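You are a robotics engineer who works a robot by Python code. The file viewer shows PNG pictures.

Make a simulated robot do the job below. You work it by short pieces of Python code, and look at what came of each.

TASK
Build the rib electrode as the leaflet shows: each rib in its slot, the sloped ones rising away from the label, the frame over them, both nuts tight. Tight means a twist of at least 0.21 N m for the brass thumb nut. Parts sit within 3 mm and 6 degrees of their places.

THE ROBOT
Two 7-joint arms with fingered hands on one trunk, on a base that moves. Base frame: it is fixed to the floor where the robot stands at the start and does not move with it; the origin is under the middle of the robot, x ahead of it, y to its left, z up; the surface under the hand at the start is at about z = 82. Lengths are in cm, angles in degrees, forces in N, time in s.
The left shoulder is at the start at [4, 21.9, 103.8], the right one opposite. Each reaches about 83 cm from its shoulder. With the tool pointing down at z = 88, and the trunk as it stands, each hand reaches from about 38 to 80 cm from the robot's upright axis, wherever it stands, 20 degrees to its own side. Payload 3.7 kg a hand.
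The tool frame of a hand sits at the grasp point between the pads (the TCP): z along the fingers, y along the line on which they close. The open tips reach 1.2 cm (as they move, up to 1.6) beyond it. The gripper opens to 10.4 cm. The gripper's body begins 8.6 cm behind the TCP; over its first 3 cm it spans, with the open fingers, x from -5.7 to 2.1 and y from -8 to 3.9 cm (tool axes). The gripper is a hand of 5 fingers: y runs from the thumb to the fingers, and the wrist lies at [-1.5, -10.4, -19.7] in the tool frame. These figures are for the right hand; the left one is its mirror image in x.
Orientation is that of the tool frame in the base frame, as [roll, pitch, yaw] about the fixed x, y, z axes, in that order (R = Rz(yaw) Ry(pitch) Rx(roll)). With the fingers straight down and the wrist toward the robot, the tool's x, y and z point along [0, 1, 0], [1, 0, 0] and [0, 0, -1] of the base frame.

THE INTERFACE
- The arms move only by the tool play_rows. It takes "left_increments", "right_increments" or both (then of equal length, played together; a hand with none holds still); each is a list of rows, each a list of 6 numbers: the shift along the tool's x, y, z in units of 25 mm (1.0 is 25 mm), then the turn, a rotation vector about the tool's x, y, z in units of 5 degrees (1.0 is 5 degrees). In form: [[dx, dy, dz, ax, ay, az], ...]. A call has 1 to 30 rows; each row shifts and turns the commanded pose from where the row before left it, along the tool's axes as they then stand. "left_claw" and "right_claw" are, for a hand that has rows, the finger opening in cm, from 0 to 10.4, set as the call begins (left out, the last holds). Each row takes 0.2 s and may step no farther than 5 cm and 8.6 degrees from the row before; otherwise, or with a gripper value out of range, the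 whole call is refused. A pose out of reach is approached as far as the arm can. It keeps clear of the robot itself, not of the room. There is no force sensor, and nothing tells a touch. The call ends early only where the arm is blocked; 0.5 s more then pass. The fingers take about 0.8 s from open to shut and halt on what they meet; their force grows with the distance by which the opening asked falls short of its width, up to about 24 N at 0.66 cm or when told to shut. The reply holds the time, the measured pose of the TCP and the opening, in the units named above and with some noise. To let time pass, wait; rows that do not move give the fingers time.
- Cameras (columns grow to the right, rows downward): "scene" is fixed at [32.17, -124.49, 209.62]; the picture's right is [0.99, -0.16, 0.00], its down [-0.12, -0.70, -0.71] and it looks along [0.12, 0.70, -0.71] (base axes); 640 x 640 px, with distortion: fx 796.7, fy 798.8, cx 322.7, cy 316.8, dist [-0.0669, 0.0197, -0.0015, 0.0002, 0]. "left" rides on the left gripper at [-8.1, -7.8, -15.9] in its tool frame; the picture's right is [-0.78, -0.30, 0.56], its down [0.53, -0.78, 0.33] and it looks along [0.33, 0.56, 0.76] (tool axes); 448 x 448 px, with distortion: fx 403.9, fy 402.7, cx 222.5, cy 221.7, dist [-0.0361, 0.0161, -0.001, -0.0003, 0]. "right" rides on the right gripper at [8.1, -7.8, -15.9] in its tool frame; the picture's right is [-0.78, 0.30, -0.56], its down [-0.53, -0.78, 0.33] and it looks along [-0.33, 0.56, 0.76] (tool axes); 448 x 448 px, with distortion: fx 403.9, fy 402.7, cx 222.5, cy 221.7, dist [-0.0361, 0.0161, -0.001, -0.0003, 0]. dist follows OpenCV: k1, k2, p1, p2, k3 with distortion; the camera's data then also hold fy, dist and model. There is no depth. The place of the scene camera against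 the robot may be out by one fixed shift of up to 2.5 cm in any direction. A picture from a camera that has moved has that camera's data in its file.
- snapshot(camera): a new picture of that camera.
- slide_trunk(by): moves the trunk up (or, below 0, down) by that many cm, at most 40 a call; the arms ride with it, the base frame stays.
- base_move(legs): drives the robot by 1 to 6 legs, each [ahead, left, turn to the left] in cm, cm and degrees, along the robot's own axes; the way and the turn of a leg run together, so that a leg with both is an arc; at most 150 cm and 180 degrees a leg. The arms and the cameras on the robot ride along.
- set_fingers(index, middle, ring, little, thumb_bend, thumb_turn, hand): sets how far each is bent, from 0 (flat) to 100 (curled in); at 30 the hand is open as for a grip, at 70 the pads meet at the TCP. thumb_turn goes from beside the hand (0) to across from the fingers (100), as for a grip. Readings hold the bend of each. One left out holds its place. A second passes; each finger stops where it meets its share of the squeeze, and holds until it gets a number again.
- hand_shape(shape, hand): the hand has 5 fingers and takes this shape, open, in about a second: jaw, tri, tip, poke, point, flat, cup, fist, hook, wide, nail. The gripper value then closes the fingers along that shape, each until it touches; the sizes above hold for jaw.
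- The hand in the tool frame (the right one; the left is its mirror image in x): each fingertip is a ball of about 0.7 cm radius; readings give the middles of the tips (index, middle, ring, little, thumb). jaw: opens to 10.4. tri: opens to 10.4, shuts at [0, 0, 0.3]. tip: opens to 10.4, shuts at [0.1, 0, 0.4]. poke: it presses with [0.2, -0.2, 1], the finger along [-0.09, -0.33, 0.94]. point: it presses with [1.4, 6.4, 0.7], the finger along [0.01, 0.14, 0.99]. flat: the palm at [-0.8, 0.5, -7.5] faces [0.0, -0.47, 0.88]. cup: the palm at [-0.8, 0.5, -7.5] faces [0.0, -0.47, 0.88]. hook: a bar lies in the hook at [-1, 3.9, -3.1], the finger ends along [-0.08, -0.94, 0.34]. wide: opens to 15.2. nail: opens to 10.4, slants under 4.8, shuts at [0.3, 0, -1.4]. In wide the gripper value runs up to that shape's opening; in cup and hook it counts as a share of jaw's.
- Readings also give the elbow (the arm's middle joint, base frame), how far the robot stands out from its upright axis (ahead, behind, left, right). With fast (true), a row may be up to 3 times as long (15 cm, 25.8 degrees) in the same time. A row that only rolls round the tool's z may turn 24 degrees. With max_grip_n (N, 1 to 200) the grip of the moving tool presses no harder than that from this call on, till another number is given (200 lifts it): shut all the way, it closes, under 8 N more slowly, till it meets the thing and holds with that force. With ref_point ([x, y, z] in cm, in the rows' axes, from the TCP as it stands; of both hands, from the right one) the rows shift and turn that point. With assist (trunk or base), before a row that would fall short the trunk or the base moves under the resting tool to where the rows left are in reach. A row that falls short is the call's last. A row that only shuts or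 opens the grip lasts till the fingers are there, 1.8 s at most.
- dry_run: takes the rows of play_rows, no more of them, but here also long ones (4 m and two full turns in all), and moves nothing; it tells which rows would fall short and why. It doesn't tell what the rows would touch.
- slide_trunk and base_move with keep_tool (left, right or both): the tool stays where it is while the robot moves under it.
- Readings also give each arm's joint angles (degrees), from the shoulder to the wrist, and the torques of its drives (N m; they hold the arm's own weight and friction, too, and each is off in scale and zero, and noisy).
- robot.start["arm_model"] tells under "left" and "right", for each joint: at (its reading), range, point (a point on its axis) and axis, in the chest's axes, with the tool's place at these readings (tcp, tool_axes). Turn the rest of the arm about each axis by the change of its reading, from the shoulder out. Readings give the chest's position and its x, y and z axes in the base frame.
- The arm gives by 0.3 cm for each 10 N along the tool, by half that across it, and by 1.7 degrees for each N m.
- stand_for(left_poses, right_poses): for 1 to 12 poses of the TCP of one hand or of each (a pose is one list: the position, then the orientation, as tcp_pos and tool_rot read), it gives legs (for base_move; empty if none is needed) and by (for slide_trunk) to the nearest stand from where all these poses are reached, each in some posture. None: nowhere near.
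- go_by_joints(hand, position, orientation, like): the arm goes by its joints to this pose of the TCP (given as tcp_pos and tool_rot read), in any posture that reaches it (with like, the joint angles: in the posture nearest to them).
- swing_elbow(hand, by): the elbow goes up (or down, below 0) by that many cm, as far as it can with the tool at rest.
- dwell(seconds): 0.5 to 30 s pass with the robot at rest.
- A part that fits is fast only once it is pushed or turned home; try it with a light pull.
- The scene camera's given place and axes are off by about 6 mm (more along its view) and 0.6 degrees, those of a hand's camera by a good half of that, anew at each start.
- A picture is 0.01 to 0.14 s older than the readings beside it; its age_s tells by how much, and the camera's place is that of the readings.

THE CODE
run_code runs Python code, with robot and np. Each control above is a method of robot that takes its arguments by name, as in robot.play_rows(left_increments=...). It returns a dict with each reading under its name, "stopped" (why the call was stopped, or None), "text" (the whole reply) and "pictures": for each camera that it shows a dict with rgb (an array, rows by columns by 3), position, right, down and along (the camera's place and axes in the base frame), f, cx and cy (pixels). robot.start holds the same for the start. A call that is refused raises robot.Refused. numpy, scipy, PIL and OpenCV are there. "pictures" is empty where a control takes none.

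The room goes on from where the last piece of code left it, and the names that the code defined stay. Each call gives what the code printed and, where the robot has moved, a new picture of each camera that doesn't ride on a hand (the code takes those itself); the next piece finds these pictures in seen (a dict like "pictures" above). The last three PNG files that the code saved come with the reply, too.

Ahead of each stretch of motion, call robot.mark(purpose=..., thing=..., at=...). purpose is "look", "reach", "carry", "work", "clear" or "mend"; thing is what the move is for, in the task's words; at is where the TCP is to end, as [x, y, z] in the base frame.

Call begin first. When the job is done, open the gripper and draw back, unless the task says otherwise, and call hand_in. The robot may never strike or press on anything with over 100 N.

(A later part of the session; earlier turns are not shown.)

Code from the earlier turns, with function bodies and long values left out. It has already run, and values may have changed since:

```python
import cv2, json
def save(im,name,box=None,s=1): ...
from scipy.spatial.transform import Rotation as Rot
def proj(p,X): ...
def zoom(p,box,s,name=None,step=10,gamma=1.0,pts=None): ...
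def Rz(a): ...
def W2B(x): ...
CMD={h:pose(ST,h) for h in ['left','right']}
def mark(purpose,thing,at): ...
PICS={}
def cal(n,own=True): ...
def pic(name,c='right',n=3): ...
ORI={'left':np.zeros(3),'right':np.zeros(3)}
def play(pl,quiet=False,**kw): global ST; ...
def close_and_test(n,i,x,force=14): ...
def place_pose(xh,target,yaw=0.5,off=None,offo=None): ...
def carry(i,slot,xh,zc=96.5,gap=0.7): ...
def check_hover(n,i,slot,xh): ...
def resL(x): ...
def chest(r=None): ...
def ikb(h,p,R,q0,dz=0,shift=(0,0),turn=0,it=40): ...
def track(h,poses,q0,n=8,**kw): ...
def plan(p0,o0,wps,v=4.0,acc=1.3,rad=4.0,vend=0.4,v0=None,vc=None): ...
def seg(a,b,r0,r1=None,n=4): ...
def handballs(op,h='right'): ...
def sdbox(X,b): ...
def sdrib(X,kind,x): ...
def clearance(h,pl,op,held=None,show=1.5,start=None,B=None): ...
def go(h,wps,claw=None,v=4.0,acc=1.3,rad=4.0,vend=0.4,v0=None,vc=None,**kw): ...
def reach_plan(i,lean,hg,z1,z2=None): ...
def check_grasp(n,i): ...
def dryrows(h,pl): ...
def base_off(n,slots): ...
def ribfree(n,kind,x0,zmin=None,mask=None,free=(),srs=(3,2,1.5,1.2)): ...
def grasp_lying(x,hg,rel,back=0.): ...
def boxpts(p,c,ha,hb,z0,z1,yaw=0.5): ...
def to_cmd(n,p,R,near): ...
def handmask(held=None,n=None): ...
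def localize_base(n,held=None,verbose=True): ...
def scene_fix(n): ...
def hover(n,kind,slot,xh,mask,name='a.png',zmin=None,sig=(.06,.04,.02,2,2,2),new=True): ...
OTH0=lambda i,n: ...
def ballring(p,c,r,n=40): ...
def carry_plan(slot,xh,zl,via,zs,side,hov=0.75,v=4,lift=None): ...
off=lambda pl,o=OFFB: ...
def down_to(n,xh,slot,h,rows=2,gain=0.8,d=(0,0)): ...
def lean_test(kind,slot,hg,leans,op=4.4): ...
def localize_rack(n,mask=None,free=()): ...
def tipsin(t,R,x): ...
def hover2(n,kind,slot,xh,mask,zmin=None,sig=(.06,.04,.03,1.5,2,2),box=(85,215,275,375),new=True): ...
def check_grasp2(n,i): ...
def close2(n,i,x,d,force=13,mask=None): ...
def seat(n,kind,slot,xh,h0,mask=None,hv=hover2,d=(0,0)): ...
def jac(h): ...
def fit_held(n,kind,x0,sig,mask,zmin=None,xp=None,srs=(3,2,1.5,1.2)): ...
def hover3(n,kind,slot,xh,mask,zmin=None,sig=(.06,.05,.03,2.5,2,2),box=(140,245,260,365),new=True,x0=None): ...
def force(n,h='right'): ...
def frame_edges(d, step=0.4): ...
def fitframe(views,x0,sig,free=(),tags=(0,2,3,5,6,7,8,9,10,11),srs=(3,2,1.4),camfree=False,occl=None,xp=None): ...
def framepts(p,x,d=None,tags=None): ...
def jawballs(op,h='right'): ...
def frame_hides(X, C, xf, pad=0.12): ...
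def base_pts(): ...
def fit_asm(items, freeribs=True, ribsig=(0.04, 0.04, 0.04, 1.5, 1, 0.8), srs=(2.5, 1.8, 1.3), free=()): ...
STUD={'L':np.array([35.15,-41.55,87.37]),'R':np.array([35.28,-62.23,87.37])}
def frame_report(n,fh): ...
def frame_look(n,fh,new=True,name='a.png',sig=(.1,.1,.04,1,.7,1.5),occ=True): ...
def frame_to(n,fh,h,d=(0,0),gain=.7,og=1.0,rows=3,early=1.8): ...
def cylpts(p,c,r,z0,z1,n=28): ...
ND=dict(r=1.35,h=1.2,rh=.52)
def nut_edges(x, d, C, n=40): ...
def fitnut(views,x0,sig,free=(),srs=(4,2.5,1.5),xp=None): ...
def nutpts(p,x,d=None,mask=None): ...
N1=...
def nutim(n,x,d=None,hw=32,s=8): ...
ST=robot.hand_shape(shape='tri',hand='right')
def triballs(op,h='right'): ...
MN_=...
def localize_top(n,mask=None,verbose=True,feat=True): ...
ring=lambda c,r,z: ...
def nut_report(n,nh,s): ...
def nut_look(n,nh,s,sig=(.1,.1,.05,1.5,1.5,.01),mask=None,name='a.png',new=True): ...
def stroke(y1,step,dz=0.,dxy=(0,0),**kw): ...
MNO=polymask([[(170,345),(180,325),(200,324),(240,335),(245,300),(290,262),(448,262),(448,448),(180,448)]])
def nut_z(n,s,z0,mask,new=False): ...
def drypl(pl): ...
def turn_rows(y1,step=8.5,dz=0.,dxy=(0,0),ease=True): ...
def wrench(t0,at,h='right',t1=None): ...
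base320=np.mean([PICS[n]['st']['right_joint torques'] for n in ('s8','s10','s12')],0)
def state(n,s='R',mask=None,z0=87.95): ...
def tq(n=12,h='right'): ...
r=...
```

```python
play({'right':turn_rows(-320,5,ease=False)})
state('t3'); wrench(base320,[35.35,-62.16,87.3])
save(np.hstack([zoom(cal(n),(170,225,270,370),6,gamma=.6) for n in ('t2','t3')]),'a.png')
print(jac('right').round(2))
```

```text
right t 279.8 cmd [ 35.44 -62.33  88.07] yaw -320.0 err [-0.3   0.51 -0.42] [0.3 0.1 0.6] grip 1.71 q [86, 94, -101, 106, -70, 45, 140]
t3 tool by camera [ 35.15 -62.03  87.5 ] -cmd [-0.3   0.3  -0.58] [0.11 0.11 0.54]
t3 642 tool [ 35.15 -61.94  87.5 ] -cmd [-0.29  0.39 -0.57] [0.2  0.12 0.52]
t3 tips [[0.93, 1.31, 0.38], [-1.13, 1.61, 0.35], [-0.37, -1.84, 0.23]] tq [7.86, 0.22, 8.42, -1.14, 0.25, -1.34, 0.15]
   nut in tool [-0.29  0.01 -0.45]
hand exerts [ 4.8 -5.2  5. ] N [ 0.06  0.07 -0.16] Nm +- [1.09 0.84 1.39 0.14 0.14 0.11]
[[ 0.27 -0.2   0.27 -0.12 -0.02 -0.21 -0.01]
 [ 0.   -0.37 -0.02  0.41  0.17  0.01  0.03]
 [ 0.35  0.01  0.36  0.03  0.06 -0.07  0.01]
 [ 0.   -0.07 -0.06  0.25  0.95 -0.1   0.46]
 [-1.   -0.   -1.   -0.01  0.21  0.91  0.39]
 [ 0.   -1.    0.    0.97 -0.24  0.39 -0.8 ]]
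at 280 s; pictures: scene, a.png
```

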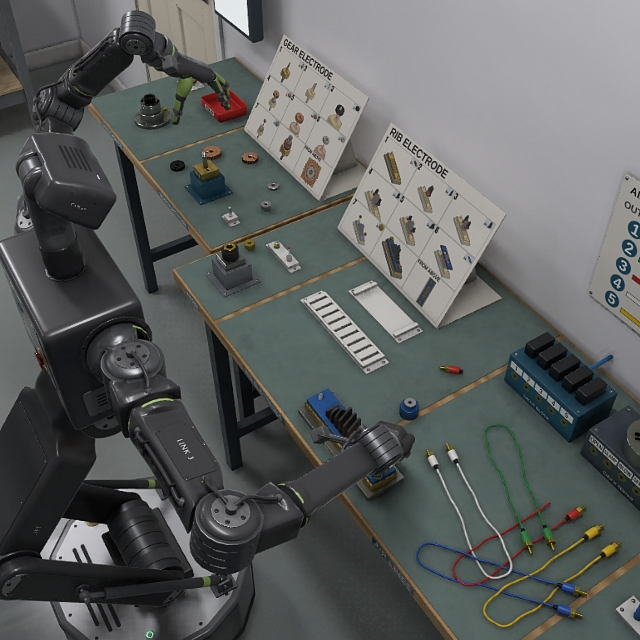

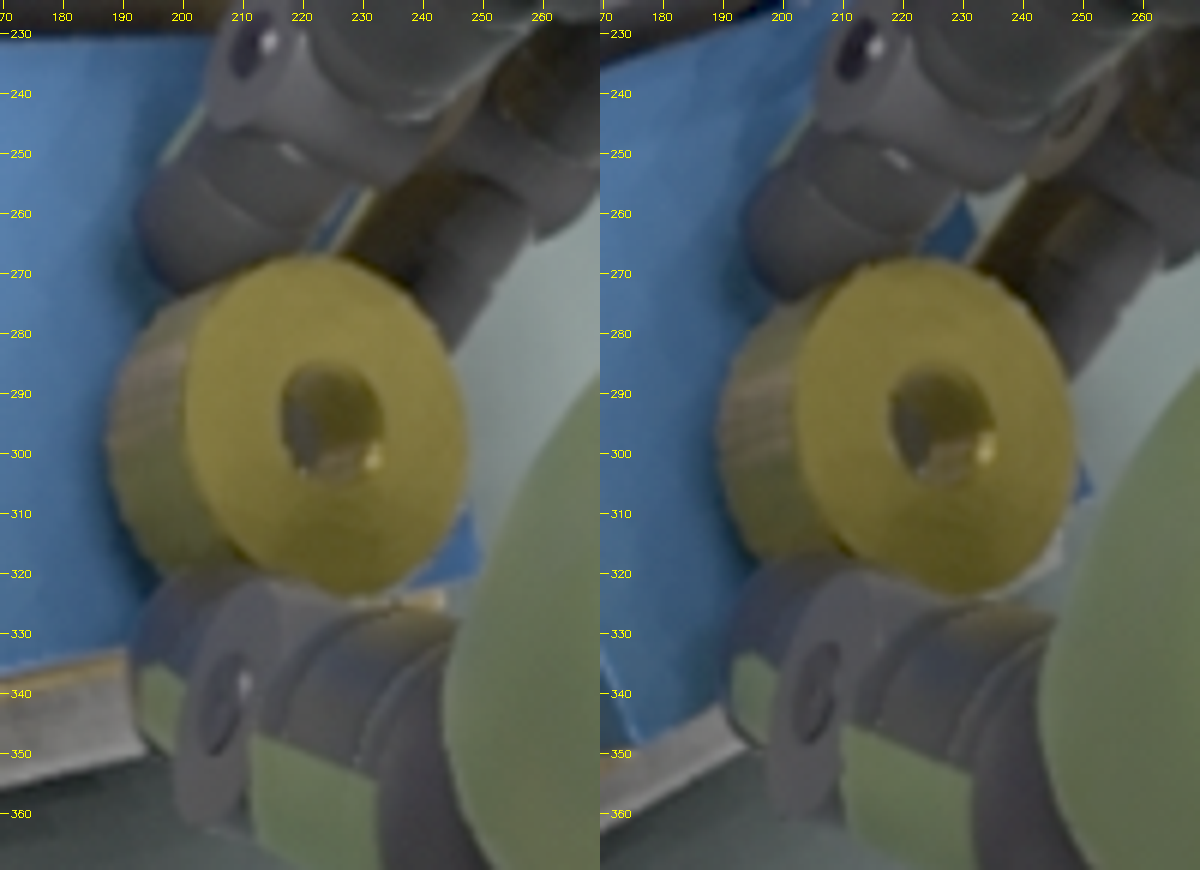

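```python
from scipy.ndimage import map_coordinates
def unwrap(n,s='R',z0=87.95,a0=90,a1=270,mask=None):
    p=cal(n); x,_=fitnut([(p,MN_ if mask is None else mask)],[STUD[s][0],STUD[s][1],z0,0,0,0],np.array([.1,.1,.01,.3,.3,.01]),srs=(3,2,1.4))
    A=np.radians(np.arange(a0,a1,.15)); Z=np.linspace(.25,-1.3,110); r=np.where(Z>0,1.35-Z*2,1.35)
    X=np.stack([x[0]+r[:,None]*np.cos(A),x[1]+r[:,None]*np.sin(A),x[2]+np.minimum(Z,0)[:,None]+0*A],-1); uv=proj(p,X)
    im=np.stack([map_coordinates(p['rgb'][...,c].astype(float),[uv[...,1],uv[...,0]],order=3) for c in range(3)],-1)
    im=np.clip((im-20)*2.4,0,255).astype(np.uint8).copy()
    for a in range(a0,a1,10): c=int((a-a0)/.15); cv2.line(im,(c,0),(c,8),(255,255,0),1); cv2.putText(im,str(a),(c+2,18),0,.35,(255,255,0),1)
    cv2.putText(im,n,(5,100),0,.6,(255,255,255),1); return im
pic('t3b',n=8); localize_top('t3b')
save(np.vstack([unwrap(n,a0=100,a1=290) for n in ['s8','s10','s12','t0','t1','t2','t3','t3b']]),'a.png')
```

```text
t3b tool by camera [ 35.15 -62.03  87.5 ] -cmd [-0.3   0.3  -0.58] [0.11 0.11 0.54]
t3b 639 tool [ 35.15 -61.94  87.5 ] -cmd [-0.29  0.39 -0.57] [0.2  0.12 0.53]
nut [35.53, -62.18, 87.96, 0.01, -0.18] +- [0.01 0.01 0.01 0.29 0.28] {} [(62, 0.32)]
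nut [35.46, -62.2, 87.95, 0.03, -0.18] +- [0.01 0.01 0.01 0.29 0.27] {} [(62, 0.29)]
nut [35.4, -62.18, 87.95, 0.07, -0.06] +- [0.01 0.01 0.01 0.28 0.26] {} [(60, 0.22)]
nut [35.35, -62.18, 87.95, 0.06, 0.01] +- [0.01 0.01 0.01 0.29 0.27] {} [(49, 0.15)]
nut [35.34, -62.2, 87.95, 0.07, -0.01] +- [0.01 0.01 0.01 0.29 0.27] {} [(48, 0.17)]
nut [35.34, -62.18, 87.95, 0.07, 0.05] +- [0.01 0.01 0.01 0.28 0.26] {} [(49, 0.2)]
nut [35.33, -62.16, 87.95, 0.06, -0.0] +- [0.01 0.01 0.01 0.29 0.27] {} [(49, 0.19)]
nut [35.33, -62.16, 87.95, 0.07, 0.01] +- [0.01 0.01 0.01 0.29 0.27] {} [(49, 0.2)]
at 280 s; pictures: a.png
```

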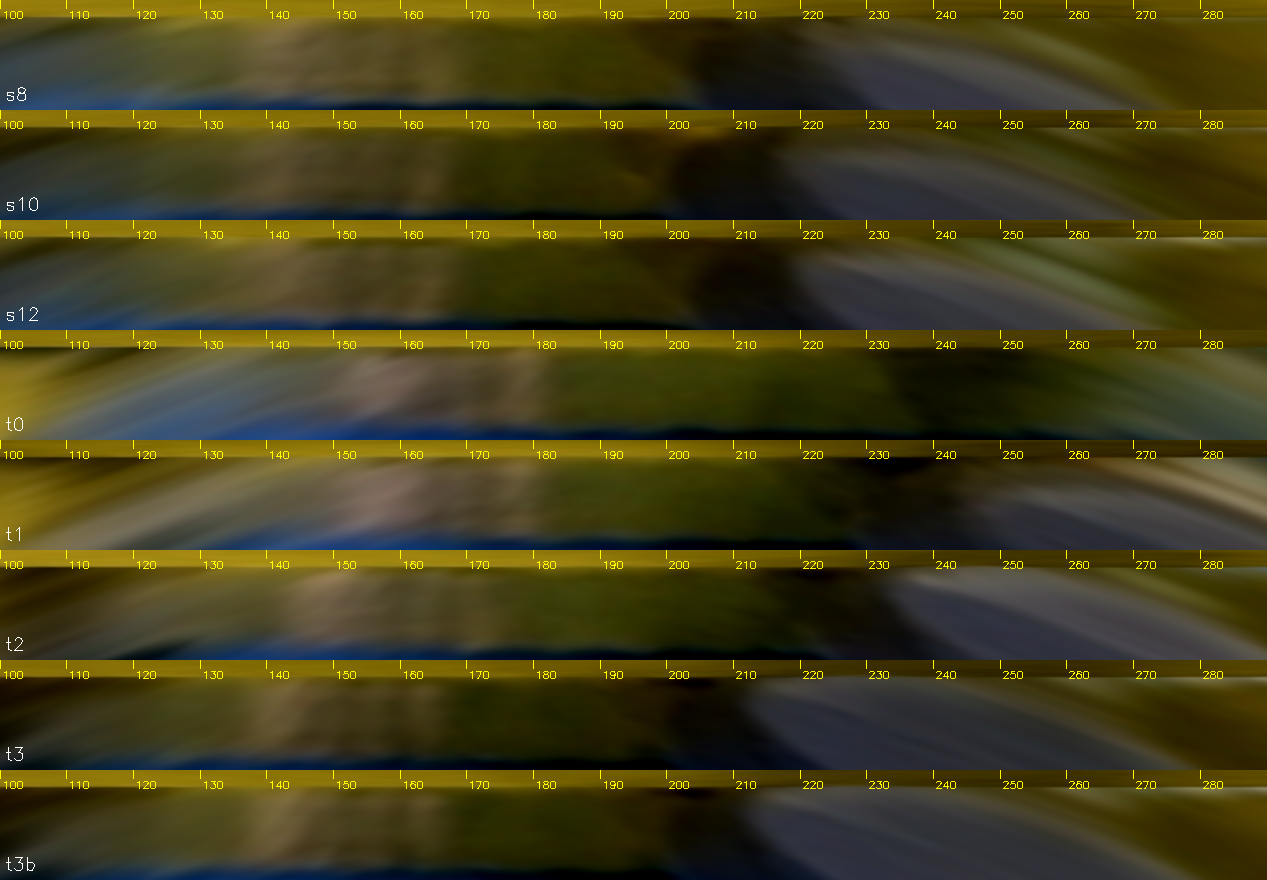

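```python
def rim(n,s='R',z0=87.95,mask=None):
    mask=MN_ if mask is None else mask
    p=cal(n); import io,contextlib
    with contextlib.redirect_stdout(io.StringIO()): x,_=fitnut([(p,mask)],[STUD[s][0],STUD[s][1],z0,0,0,0],np.array([.1,.1,.01,.3,.3,.01]),srs=(3,2,1.4))
    A=np.radians(np.arange(0,360,1.)); rr=np.linspace(1.15,1.55,41); img=p['rgb'].astype(float); out=[]
    Y=(img[...,0]+img[...,1])/2-img[...,2]
    for dz in (0,-ND['h']):
        X=np.stack([x[0]+rr[:,None]*np.cos(A),x[1]+rr[:,None]*np.sin(A),x[2]+dz+0*rr[:,None]*A],-1); uv=proj(p,X)
        V=map_coordinates(Y,[uv[...,1],uv[...,0]],order=3); hi=V[:6].mean(0); lo=V[-6:].mean(0); r=1.15+.01*np.clip((V-lo)/(hi-lo+1e-6),-.2,1.2).sum(0)
        ui=np.clip(uv[20].round().astype(int),0,447); cam=np.arctan2(*(p['position']-x[:3])[[1,0]]); face=np.cos(A-cam)
        ok=(hi-lo>25)&~mask[ui[:,1],ui[:,0]]&((face<-.15) if dz==0 else (face>.3)); out.append((A[ok],r[ok]))
    return out
import matplotlib; matplotlib.use('Agg'); import matplotlib.pyplot as plt
fig,ax=plt.subplots(6,2,figsize=(14,11))
for k,n in enumerate(['s9','t0','t1','t2','t3','t3b']):
    o=rim(n,z0=88.2 if n=='s9' else 87.95,mask=MNO if n in('s9','t0') else MN_); AA=[];RR=[]
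    for A,r in o:
        if len(A)<10: continue
        Bm=np.c_[np.ones_like(A),np.cos(A),np.sin(A),np.cos(2*A),np.sin(2*A)]; r=r-Bm@np.linalg.lstsq(Bm,r,rcond=None)[0]; ax[k,0].plot(np.degrees(A),r,'.-',lw=.5,ms=2); AA.append(A);RR.append(r)
    A=np.concatenate(AA); r=np.clip(np.concatenate(RR),-.03,.03); Ns=np.arange(8,64); Cc=np.array([2*np.mean(r*np.exp(-1j*N*A)) for N in Ns]); ax[k,1].plot(Ns,abs(Cc),'.-'); ax[k,0].set_title(n); ax[k,0].set_ylim(-.04,.04)
plt.tight_layout(); plt.savefig('a.png',dpi=90)
```

```text
Traceback (most recent call last):
  File "code190", line 13, in <module>
    import matplotlib; matplotlib.use('Agg'); import matplotlib.pyplot as plt
    ^^^^^^^^^^^^^^^^^
ModuleNotFoundError: No module named 'matplotlib'
at 280 s; pictures: none, as the robot has not moved
```

```python
def harm(n,z0=87.95,mask=None,s='R'):
    o=rim(n,s,z0,mask); AA=[];RR=[]
    for A,r in o:
        if len(A)<10: continue
        Bm=np.c_[np.ones_like(A),np.cos(A),np.sin(A),np.cos(2*A),np.sin(2*A)]; r=r-Bm@np.linalg.lstsq(Bm,r,rcond=None)[0]; AA.append(A);RR.append(r)
    return np.concatenate(AA),np.clip(np.concatenate(RR),-.03,.03)
img=np.full((8*130,1300,3),255,np.uint8)
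for k,(n,z0,m) in enumerate([('n1',83.69,MNO),('s7',88.37,MNO),('s9',88.2,MNO),('s13',88.0,MNO),('t0',87.95,MNO),('t1',87.95,MN_),('t2',87.95,MN_),('t3b',87.95,MN_)]):
    STUD['N']=np.r_[N1[:2],0]
    A,r=harm(n,z0,m,'N' if n=='n1' else 'R'); Ns=np.arange(10,64); Cc=np.array([2*np.mean(r*np.exp(-1j*N*A)) for N in Ns]); I=np.argsort(-abs(Cc))[:5]
    print(n,len(A),'sd %.3f'%r.std(),[(int(Ns[i]),round(float(abs(Cc[i])),4)) for i in I])
    for a,v in zip(np.degrees(A),r): cv2.circle(img,(int(a*3.6),int(k*130+65-v*2000)),2,(0,0,0),-1)
    cv2.putText(img,n,(5,k*130+15),0,.5,(255,0,0),1)
save(img,'a.png')
```

```text
n1 282 sd 0.006 [(27, 0.0031), (10, 0.0029), (14, 0.0028), (28, 0.0027), (12, 0.0023)]
s7 292 sd 0.006 [(14, 0.0029), (27, 0.0028), (28, 0.0027), (15, 0.0024), (13, 0.0022)]
s9 307 sd 0.007 [(27, 0.0041), (28, 0.0028), (18, 0.0026), (13, 0.0022), (15, 0.0022)]
s13 290 sd 0.006 [(27, 0.0034), (28, 0.0032), (18, 0.0025), (14, 0.0024), (11, 0.0023)]
t0 250 sd 0.011 [(13, 0.0071), (16, 0.0061), (12, 0.006), (17, 0.0046), (11, 0.0041)]
t1 210 sd 0.009 [(22, 0.0049), (15, 0.0046), (14, 0.0045), (25, 0.0045), (28, 0.0039)]
t2 197 sd 0.009 [(21, 0.0046), (28, 0.0043), (26, 0.0043), (14, 0.004), (11, 0.0039)]
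t3b 190 sd 0.008 [(28, 0.0039), (25, 0.0032), (11, 0.003), (18, 0.0029), (32, 0.0029)]
at 280 s; pictures: a.png
```

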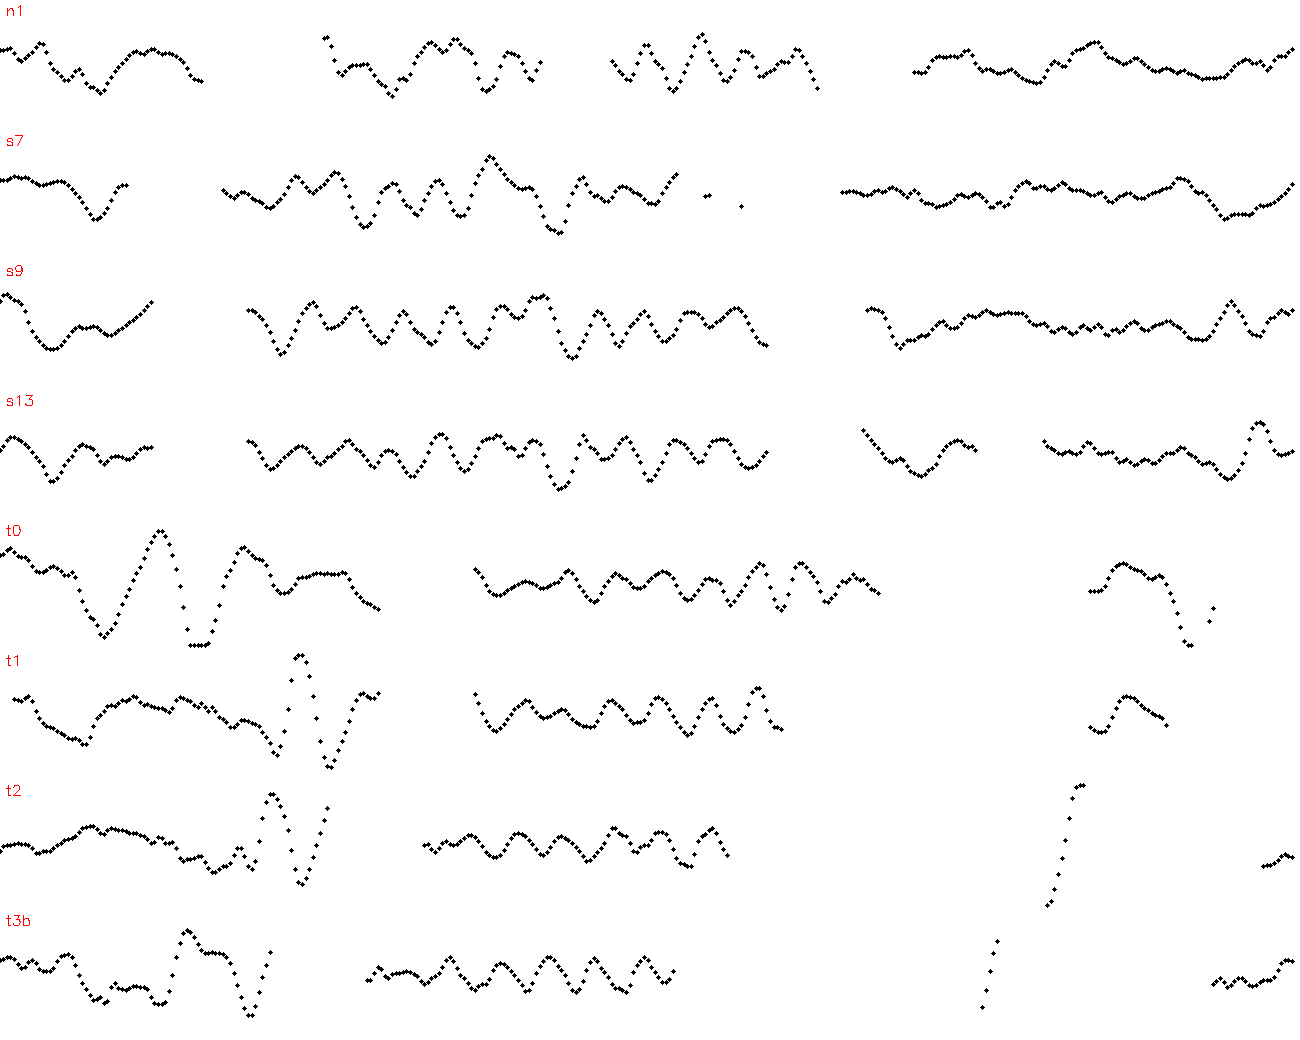

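```python
AM=robot.start['arm_model']
def frames(h,q):
    m=AM[h]; R=np.eye(3); t=np.zeros(3); out=[]
    for j in range(7):
        a=R@np.array(m['axis'][j]); a/=np.linalg.norm(a); p=R@np.array(m['point'][j])+t; Rj=Rot.from_rotvec(a*np.radians(q[j]-m['at'][j])).as_matrix()
        R=Rj@R; t=Rj@(t-p)+p; out.append((a,p,R.copy()))
    return out
def gfeat(h,q,j):
    F=frames(h,q); a=F[j][0]; g=np.array([0,0,1.]); v=np.cross(g,a)   # torque = sum_k (R_k c_k).v
    return np.concatenate([F[k][2].T@v for k in range(j,7)]+[[1.]])
skip=lambda n:n[0] in 'st' and n[1:2].isdigit() and n not in('s1','s2','s7','s9','s11','s13','t0') or n in('F1','F2','F3','F4','F5','gfa') or n[-1] in 'cd' and n[0]=='a' or n in('c9e','c9f','c9g','g4c')
D={}
for n,p in PICS.items():
    st=p.get('st')
    if st and 'right_joint torques' in st and not skip(n) and p.get('cam')=='right': D[st['time']]=(n,np.array(st['right_joint angles']),np.array(st['right_joint torques']))
D=list(D.values()); print(len(D),[d[0] for d in D])
GM=[]
for j in range(7):
    X=np.array([gfeat('right',q,j) for _,q,_ in D]); y=np.array([t[j] for _,_,t in D]); lam=.02
    w=np.linalg.solve(X.T@X+lam**2*np.eye(X.shape[1]),X.T@y); H=X@np.linalg.solve(X.T@X+lam**2*np.eye(X.shape[1]),X.T); e=(y-X@w)/(1-np.diag(H)); GM.append(w)
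    print(j+1,'loo sd %.2f'%(1.48*np.median(np.abs(e))),'rms %.2f'%e.std())
def excess(st): return np.array(st['right_joint torques'])-np.array([gfeat('right',st['right_joint angles'],j)@GM[j] for j in range(7)])
for n in ['s2','s3','s4','s5','s6','s7','s8','s9','s10','s11','s12','s13','s14','t0','t1','t2','t3']: print(n,excess(PICS[n]['st']).round(2))
```

```text
79 ['h1_3', 'h1_0', 'h1_1', 'h1_2', 'R0', 'h2', 'g4', 'b1', 'h3', 'g4b', 'b2', 'b3', 'b4', 'p2', 'p2b', 'g2a', 'c2', 'p9', 'g9a', 'c9', 'c9b', 'c9c', 'c9d', 'c9h', 'c9i', 'c9j', 'f1', 'f2', 'f3', 'f4', 'f5', 'f6', 'f7', 'f8', 'f9', 'f10', 'g8', 'g8a', 'a7', 'a7b', 'g7', 'g7a', 'a3', 'a3b', 'a3e', 'g3', 'g3a', 'a2', 'a2b', 'a2e', 'g1', 'g1a', 'a8', 'a8b', 'a8e', 'g6', 'g6a', 'a9', 'a9b', 'a9e', 'g5', 'g5a', 'a1', 'a1b', 'a1e', 'r9', 'gf', 'F6', 'F7', 'F7b', 'n1', 'n1a', 's1', 's2', 's7', 's9', 's11', 's13', 't0']
1 loo sd 0.42 rms 0.44
2 loo sd 0.51 rms 0.44
3 loo sd 0.30 rms 0.32
4 loo sd 0.37 rms 0.36
5 loo sd 0.07 rms 0.09
6 loo sd 0.07 rms 0.09
7 loo sd 0.06 rms 0.06
s2 [ 0.32  0.6   0.22 -0.11 -0.03 -0.11  0.03]
s3 [ 0.42  1.01 -0.46  0.05 -0.18  0.33 -0.11]
s4 [-2.17 -0.08 -2.21 -0.75  0.12  0.76 -0.02]
s5 [-1.8  -1.14  0.1  -0.04  0.7  -0.21 -0.07]
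s6 [ 0.17  0.74 -0.01  0.78  0.17  0.31 -0.03]
s7 [-0.28 -0.34 -0.46 -0.03 -0.08  0.01 -0.03]
s8 [-1.15  0.46 -1.25  2.03  0.47  0.68  0.21]
s9 [ 0.13  0.79  0.07 -0.77  0.03 -0.06  0.02]
s10 [-1.09  0.17 -0.32  1.04  0.3   0.5   0.14]
s11 [-0.58  0.02 -0.44 -0.15 -0.16 -0.09  0.  ]
s12 [-1.08 -0.82 -1.12  2.39  0.5   0.74  0.15]
s13 [-0.24 -0.58 -0.05 -0.26  0.11 -0.09 -0.05]
s14 [ 2.35  2.03  2.46 -3.9  -1.7  -1.52 -0.31]
t0 [ 0.13  0.47  0.1   0.05 -0.04  0.07  0.05]
t1 [ 0.27  0.44 -0.19  0.19  0.11 -0.06 -0.02]
t2 [ 2.45  0.65  2.2  -0.77  0.08 -0.45  0.  ]
t3 [ 2.3  -0.31  2.19 -1.62 -0.1  -0.73  0.12]
at 280 s; pictures: none, as the robot has not moved
```

```python
def twist(n=6,s='R',extra=()):
    global ST
    E=[excess(st) for st in extra]
    for i in range(n): ST=robot.dwell(seconds=.5); E.append(excess(ST))
    E=np.array(E); e=E.mean(0); print('excess',e.round(2),'sd',E.std(0).round(2),'t',ST['time'])
    return solve_w(e,len(E),s)
def solve_w(e,n=1,s='R',st=None,pm=.1):
    global ST
    S0=ST; ST=st or ST; J=jac('right'); r=(np.r_[STUD[s][:2],87.2]-W2B(ST['right_tcp_pos'])-[-.05,.05,0]*np.ones(3))/100; ST=S0
    J[:3]+=np.cross(J[3:].T,r).T
    sg=np.sqrt(np.array([.38,.45,.27,.33,.055,.055,.03])**2+np.array([.2,.2,.15,.15,.06,.06,.05])**2/n); A=J.T/sg[:,None]; P=np.diag([1/30,1/30,1/30,1/pm,1/pm,1/1.])
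    H=np.linalg.inv(A.T@A+P.T@P); w=H@A.T@(e/sg); print('hand exerts',w[:3].round(1),'N',w[3:].round(2),'Nm; twist %.2f +- %.2f'%(-w[5],np.sqrt(H[5,5])),'resid',((e-J.T@w)/sg).round(1)); return w
for n in ['s4','s5','s6','s8','s10','s12','s14','t1','t2','t3']: print(n,end=' '); solve_w(excess(PICS[n]['st']),st=PICS[n]['st'])
w=twist(5,extra=[PICS['t3']['st']])
```

```text
s4 hand exerts [-0.1 -0.8 -6.1] N [-0.01  0.02 -0.1 ] Nm; twist 0.10 +- 0.09 resid [ 0.1 -0.8  0.3 -0.3  0.2  0.3 -0.1]
s5 hand exerts [-1.1  2.4 -1.7] N [-0.    0.05 -0.11] Nm; twist 0.11 +- 0.08 resid [-1.9 -1.3  1.6 -1.7  0.1  0.4 -0.2]
s6 hand exerts [-1.6  0.3  1.3] N [ 0.   -0.04  0.09] Nm; twist -0.09 +- 0.08 resid [ 0.2  1.3 -0.3  0.9  0.  -0.3 -0.2]
s8 hand exerts [-3.3  2.8 -0.9] N [-0.04 -0.05 -0.1 ] Nm; twist 0.10 +- 0.09 resid [ 0.   1.3 -0.1  1.9 -0.6 -0.4  0.2]
s10 hand exerts [-2.5  1.4  0.3] N [-0.02 -0.01 -0.06] Nm; twist 0.06 +- 0.09 resid [-1.2  0.2  0.9  0.7 -0.3 -0.1  0.1]
s12 hand exerts [-2.9  3.7 -1. ] N [-0.06 -0.    0.02] Nm; twist -0.02 +- 0.09 resid [ 0.2  0.   0.3  1.6 -1.  -0.   0.5]
s14 hand exerts [ 6.2 -8.8  1.5] N [-0.05 -0.01 -0.12] Nm; twist 0.12 +- 0.09 resid [ 0.2  0.1  0.1  1.3 -0.8 -0.   0.4]
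t1 hand exerts [0.  0.3 0. ] N [ 0.03 -0.04 -0.01] Nm; twist 0.01 +- 0.08 resid [ 0.5  1.1 -0.8  0.2  0.4 -0.3 -0.3]
t2 hand exerts [ 0.6 -2.2  6. ] N [-0.01  0.01 -0.05] Nm; twist 0.05 +- 0.08 resid [ 0.4 -0.2 -0.2  0.1 -0.1  0.1  0.1]
t3 hand exerts [ 2.  -2.1  4.4] N [ 0.    0.07 -0.19] Nm; twist 0.19 +- 0.09 resid [ 0.6 -1.9  0.2 -1.4 -0.   0.6  0.2]
excess [ 1.79  2.43  1.58 -3.26 -1.05 -0.26 -0.14] sd [0.61 2.54 0.56 1.85 0.91 0.45 0.25] t 282.3
hand exerts [-0.3 -7.6  4.5] N [-0.01  0.05 -0.12] Nm; twist 0.12 +- 0.07 resid [ 0.9 -1.3 -0.1 -0.7 -0.1  0.4  0.2]
at 282 s; pictures: scene
```

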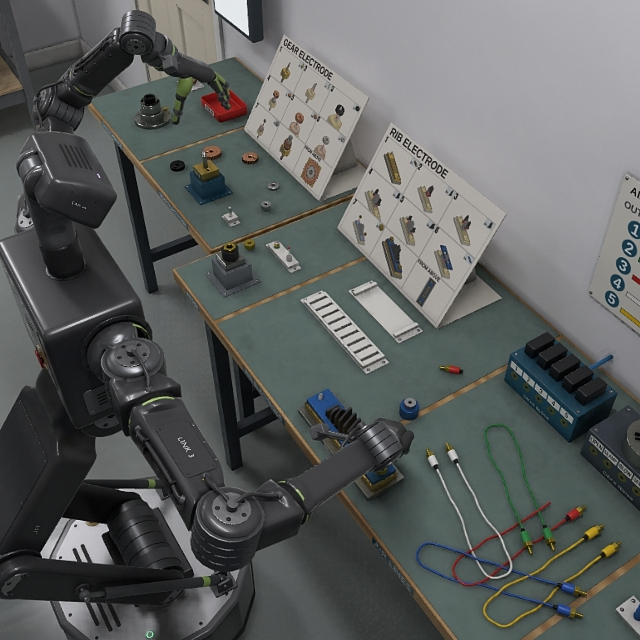

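```python
state('t4'); print(excess(ST).round(2),ST['right_bend'],ST['right_grip_width']); solve_w(excess(ST))
save(np.hstack([zoom(cal(n),(170,225,270,370),6,gamma=.6) for n in ('t3','t4')]),'a.png')
def phase(n,s='R',z0=87.95,mask=None,N=28):
    A,r=rim(n,s,z0,mask)[1]
    if len(A)<25: print(n,'few'); return
    Bm=np.c_[np.ones_like(A),np.cos(A),np.sin(A),np.cos(2*A),np.sin(2*A)]; r=np.clip(r-Bm@np.linalg.lstsq(Bm,r,rcond=None)[0],-.015,.015)
    c=2*np.mean(r*np.exp(1j*N*A)); print(n,len(A),'amp %.4f'%abs(c),'angle %.1f of %.1f'%(np.degrees(np.angle(c))%360/N,360/N))
for N in (26,27,28,30):
    print('N',N)
    for n,z0,m in [('s9',88.2,MNO),('s13',88.0,MNO),('t0',87.95,MNO),('t1',87.95,MN_),('t2',87.95,MN_),('t3',87.95,MN_),('t4',87.95,MN_)]: phase(n,'R',z0,m,N)
```

```text
t4 tool by camera [ 35.38 -61.37  87.65] -cmd [-0.06  0.96 -0.42] [ 0.46 -0.05  0.45]
t4 641 tool [ 35.4  -61.31  87.6 ] -cmd [-0.05  1.02 -0.48] [ 0.54 -0.04  0.43]
t4 tips [[0.65, 0.76, 0.29], [-0.62, 1.19, 0.39], [1.25, -0.08, -0.16]] tq [6.51, 6.23, 7.1, -5.11, -1.84, -0.3, -0.38]
   nut in tool [-0.62 -0.59 -0.36]
[ 0.89  5.7   0.88 -5.61 -2.18  0.32 -0.42] [70.0, 65.0, 100.0, 100.0, 69.0, 96.0] 0.73
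hand exerts [ -3.1 -14.4   4.4] N [ 0.    0.02 -0.02] Nm; twist 0.02 +- 0.09 resid [ 0.6 -0.7 -0.2 -0.5 -0.   0.2  0.1]
N 26
s9 145 amp 0.0055 angle 0.2 of 13.8
s13 145 amp 0.0038 angle 10.4 of 13.8
t0 113 amp 0.0045 angle 3.5 of 13.8
t1 86 amp 0.0056 angle 3.8 of 13.8
t2 85 amp 0.0052 angle 4.4 of 13.8
t3 86 amp 0.0053 angle 0.3 of 13.8
t4 few
N 27
s9 145 amp 0.0077 angle 5.2 of 13.3
s13 145 amp 0.0063 angle 2.0 of 13.3
t0 113 amp 0.0061 angle 10.7 of 13.3
t1 86 amp 0.0069 angle 10.5 of 13.3
t2 85 amp 0.0055 angle 10.4 of 13.3
t3 86 amp 0.0056 angle 5.6 of 13.3
t4 few
N 28
s9 145 amp 0.0060 angle 10.1 of 12.9
s13 145 amp 0.0060 angle 7.1 of 12.9
t0 113 amp 0.0061 angle 4.4 of 12.9
t1 86 amp 0.0068 angle 3.7 of 12.9
t2 85 amp 0.0051 angle 3.2 of 12.9
t3 86 amp 0.0051 angle 10.7 of 12.9
t4 few
N 30
s9 145 amp 0.0006 angle 11.9 of 12.0
s13 145 amp 0.0010 angle 6.6 of 12.0
t0 113 amp 0.0022 angle 5.5 of 12.0
t1 86 amp 0.0030 angle 3.7 of 12.0
t2 85 amp 0.0026 angle 2.5 of 12.0
t3 86 amp 0.0029 angle 8.2 of 12.0
t4 few
at 282 s; pictures: a.png
```

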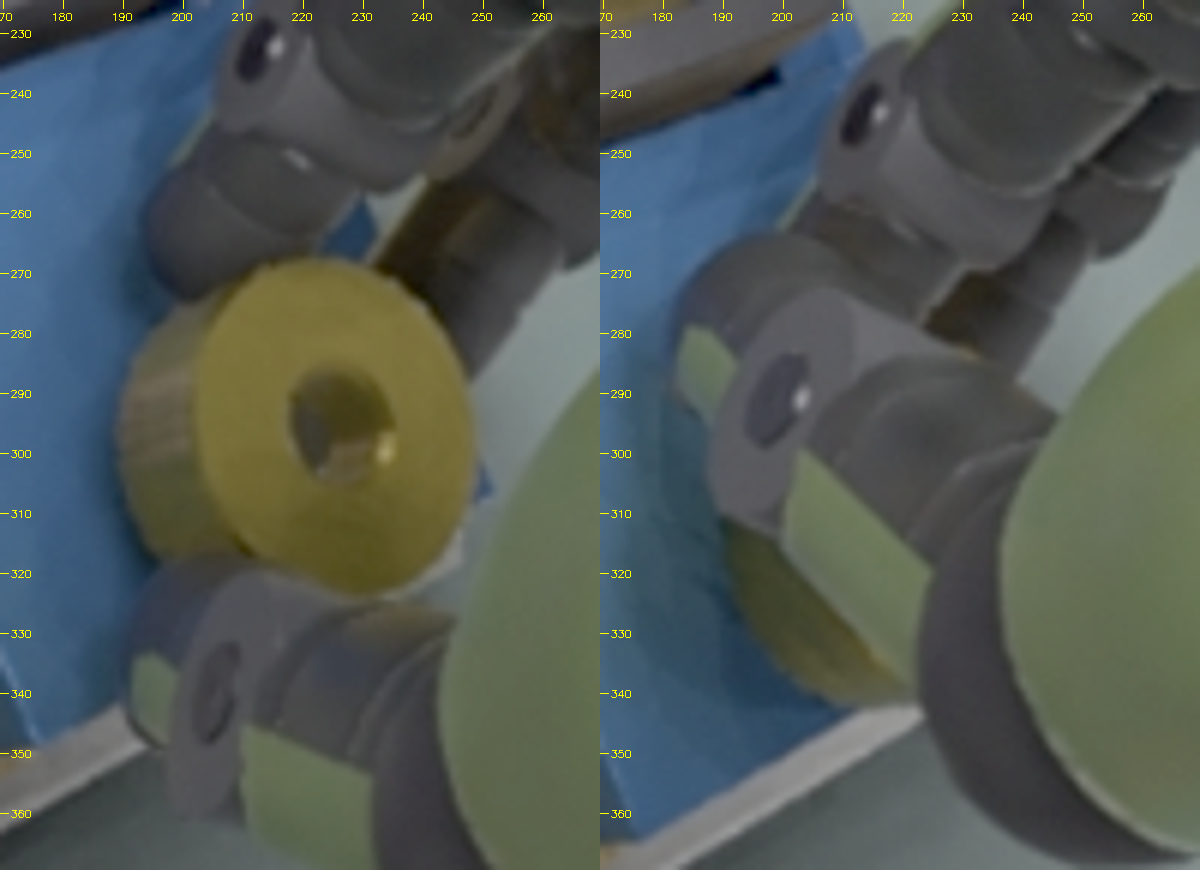

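```python
for n in ['s12','s14','t1','t2','t3','t4']: print(n,PICS[n]['st']['right_bend'])
mark('work','brass thumb nut',CMD['right'][0])
stroke(-278,12,dz=0.12,right_claw=3.6)
state('u0'); nut_z('u0','R',87.95,MNO)
phase('t0','R',87.95,MNO,27); phase('u0','R',87.95,MNO,27)
save(np.hstack([zoom(cal(n),(170,225,270,370),6,gamma=.6) for n in ('t0','u0')]),'a.png')
```

```text
s12 [62.0, 63.0, 100.0, 100.0, 62.0, 100.0]
s14 [70.0, 62.0, 100.0, 100.0, 64.0, 99.0]
t1 [64.0, 63.0, 96.0, 97.0, 60.0, 100.0]
t2 [65.0, 63.0, 100.0, 100.0, 62.0, 100.0]
t3 [65.0, 63.0, 100.0, 100.0, 62.0, 100.0]
t4 [70.0, 65.0, 100.0, 100.0, 69.0, 96.0]
yaw -278 7 rows 2.4 s grip 3.71 q [85, 82, -98, 87, -52, 72, 93]
u0 tool by camera [ 35.38 -62.25  87.74] -cmd [ 0.02  0.08 -0.46] [-0.09  0.15  0.24]
u0 516 tool [ 35.28 -62.16  87.78] -cmd [-0.08  0.17 -0.41] [-0.    0.19  0.24]
u0 tips [[0.85, 2.45, 0.47], [-0.87, 2.42, 0.41], [0.01, -2.62, 0.29]] tq [8.75, 0.21, 6.38, 0.91, 0.68, 0.02, 0.02]
   nut in tool [-0.07  0.01 -0.17]
nut [35.36, -62.18, 87.81, 0.03, -0.13] +- [0.01 0.01 0.02 0.28 0.27] {} [(63, 0.36)]
u0 top z 87.81 gap 0.01
t0 113 amp 0.0061 angle 10.7 of 13.3
u0 113 amp 0.0070 angle 5.6 of 13.3
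at 285 s; pictures: scene, a.png
```

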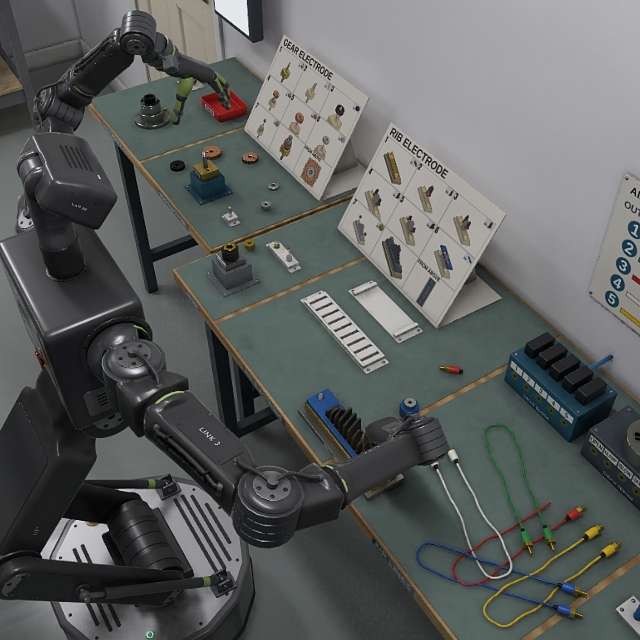

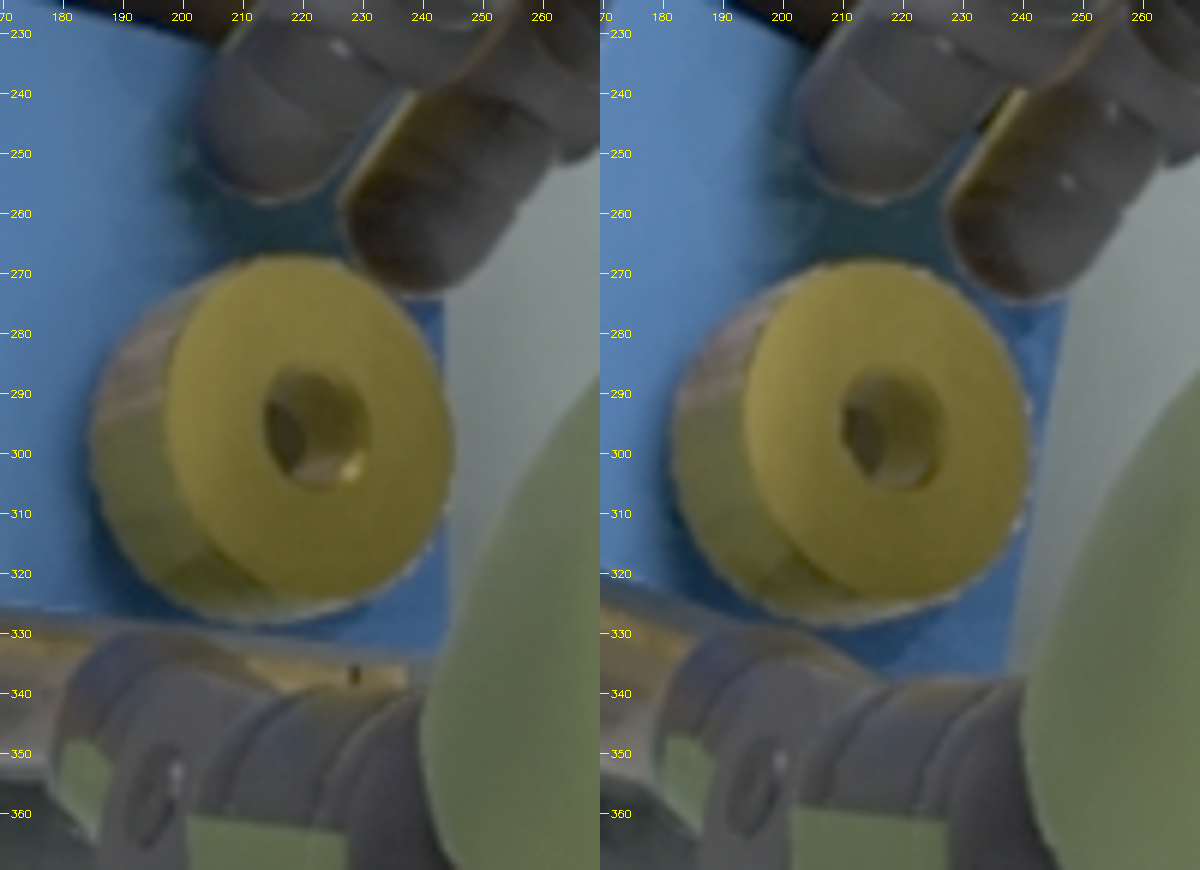

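```python
NC=np.array([-.06,-.05,0.])
def tstep(n,dy,rows=2,shift=0.,s='R',**kw):
    y0=ORI['right'][0]; dxy=(Rz(y0+dy)@[0,shift,0])[:2]
    pl=turn_rows(y0+dy,abs(dy)/rows+1e-6,dxy=dxy,ease=False)
    if 'right_claw' in kw: pl=[(CMD['right'][0].copy(),ORI['right'].copy())]+pl
    t0=ST['time']; play({'right':pl},fast=True,quiet=True,**kw); print('t',ST['time'],'dt %.1f'%(ST['time']-t0),ST['right_bend'])
    state(n,s); phase(n,s,87.95,MN_,27); solve_w(excess(ST),s=s)
tstep('u1',-22,2,right_claw=0,max_grip_n=200)
save(np.hstack([zoom(cal(n),(170,225,270,370),6,gamma=.6) for n in ('t1','u1')]),'a.png')
```

```text
t 286.4 dt 1.7 [66.0, 63.0, 98.0, 99.0, 62.0, 100.0]
u1 tool by camera [ 35.22 -62.11  87.52] -cmd [-0.16  0.22 -0.67] [0.13 0.12 0.41]
u1 580 tool [ 35.19 -62.01  87.64] -cmd [-0.2   0.32 -0.55] [0.29 0.09 0.42]
u1 tips [[0.97, 1.31, 0.33], [-0.8, 1.81, 0.4], [-0.36, -1.84, 0.2]] tq [8.9, 1.25, 8.09, 0.11, 0.78, -0.73, 0.06]
   nut in tool [-0.21 -0.06 -0.31]
u1 86 amp 0.0061 angle 6.3 of 13.3
hand exerts [ 0.9 -0.6  4.3] N [-0.03  0.02 -0.03] Nm; twist 0.03 +- 0.08 resid [ 0.8 -0.5 -0.2  0.4 -0.4  0.1  0.3]
at 286 s; pictures: scene, a.png
```

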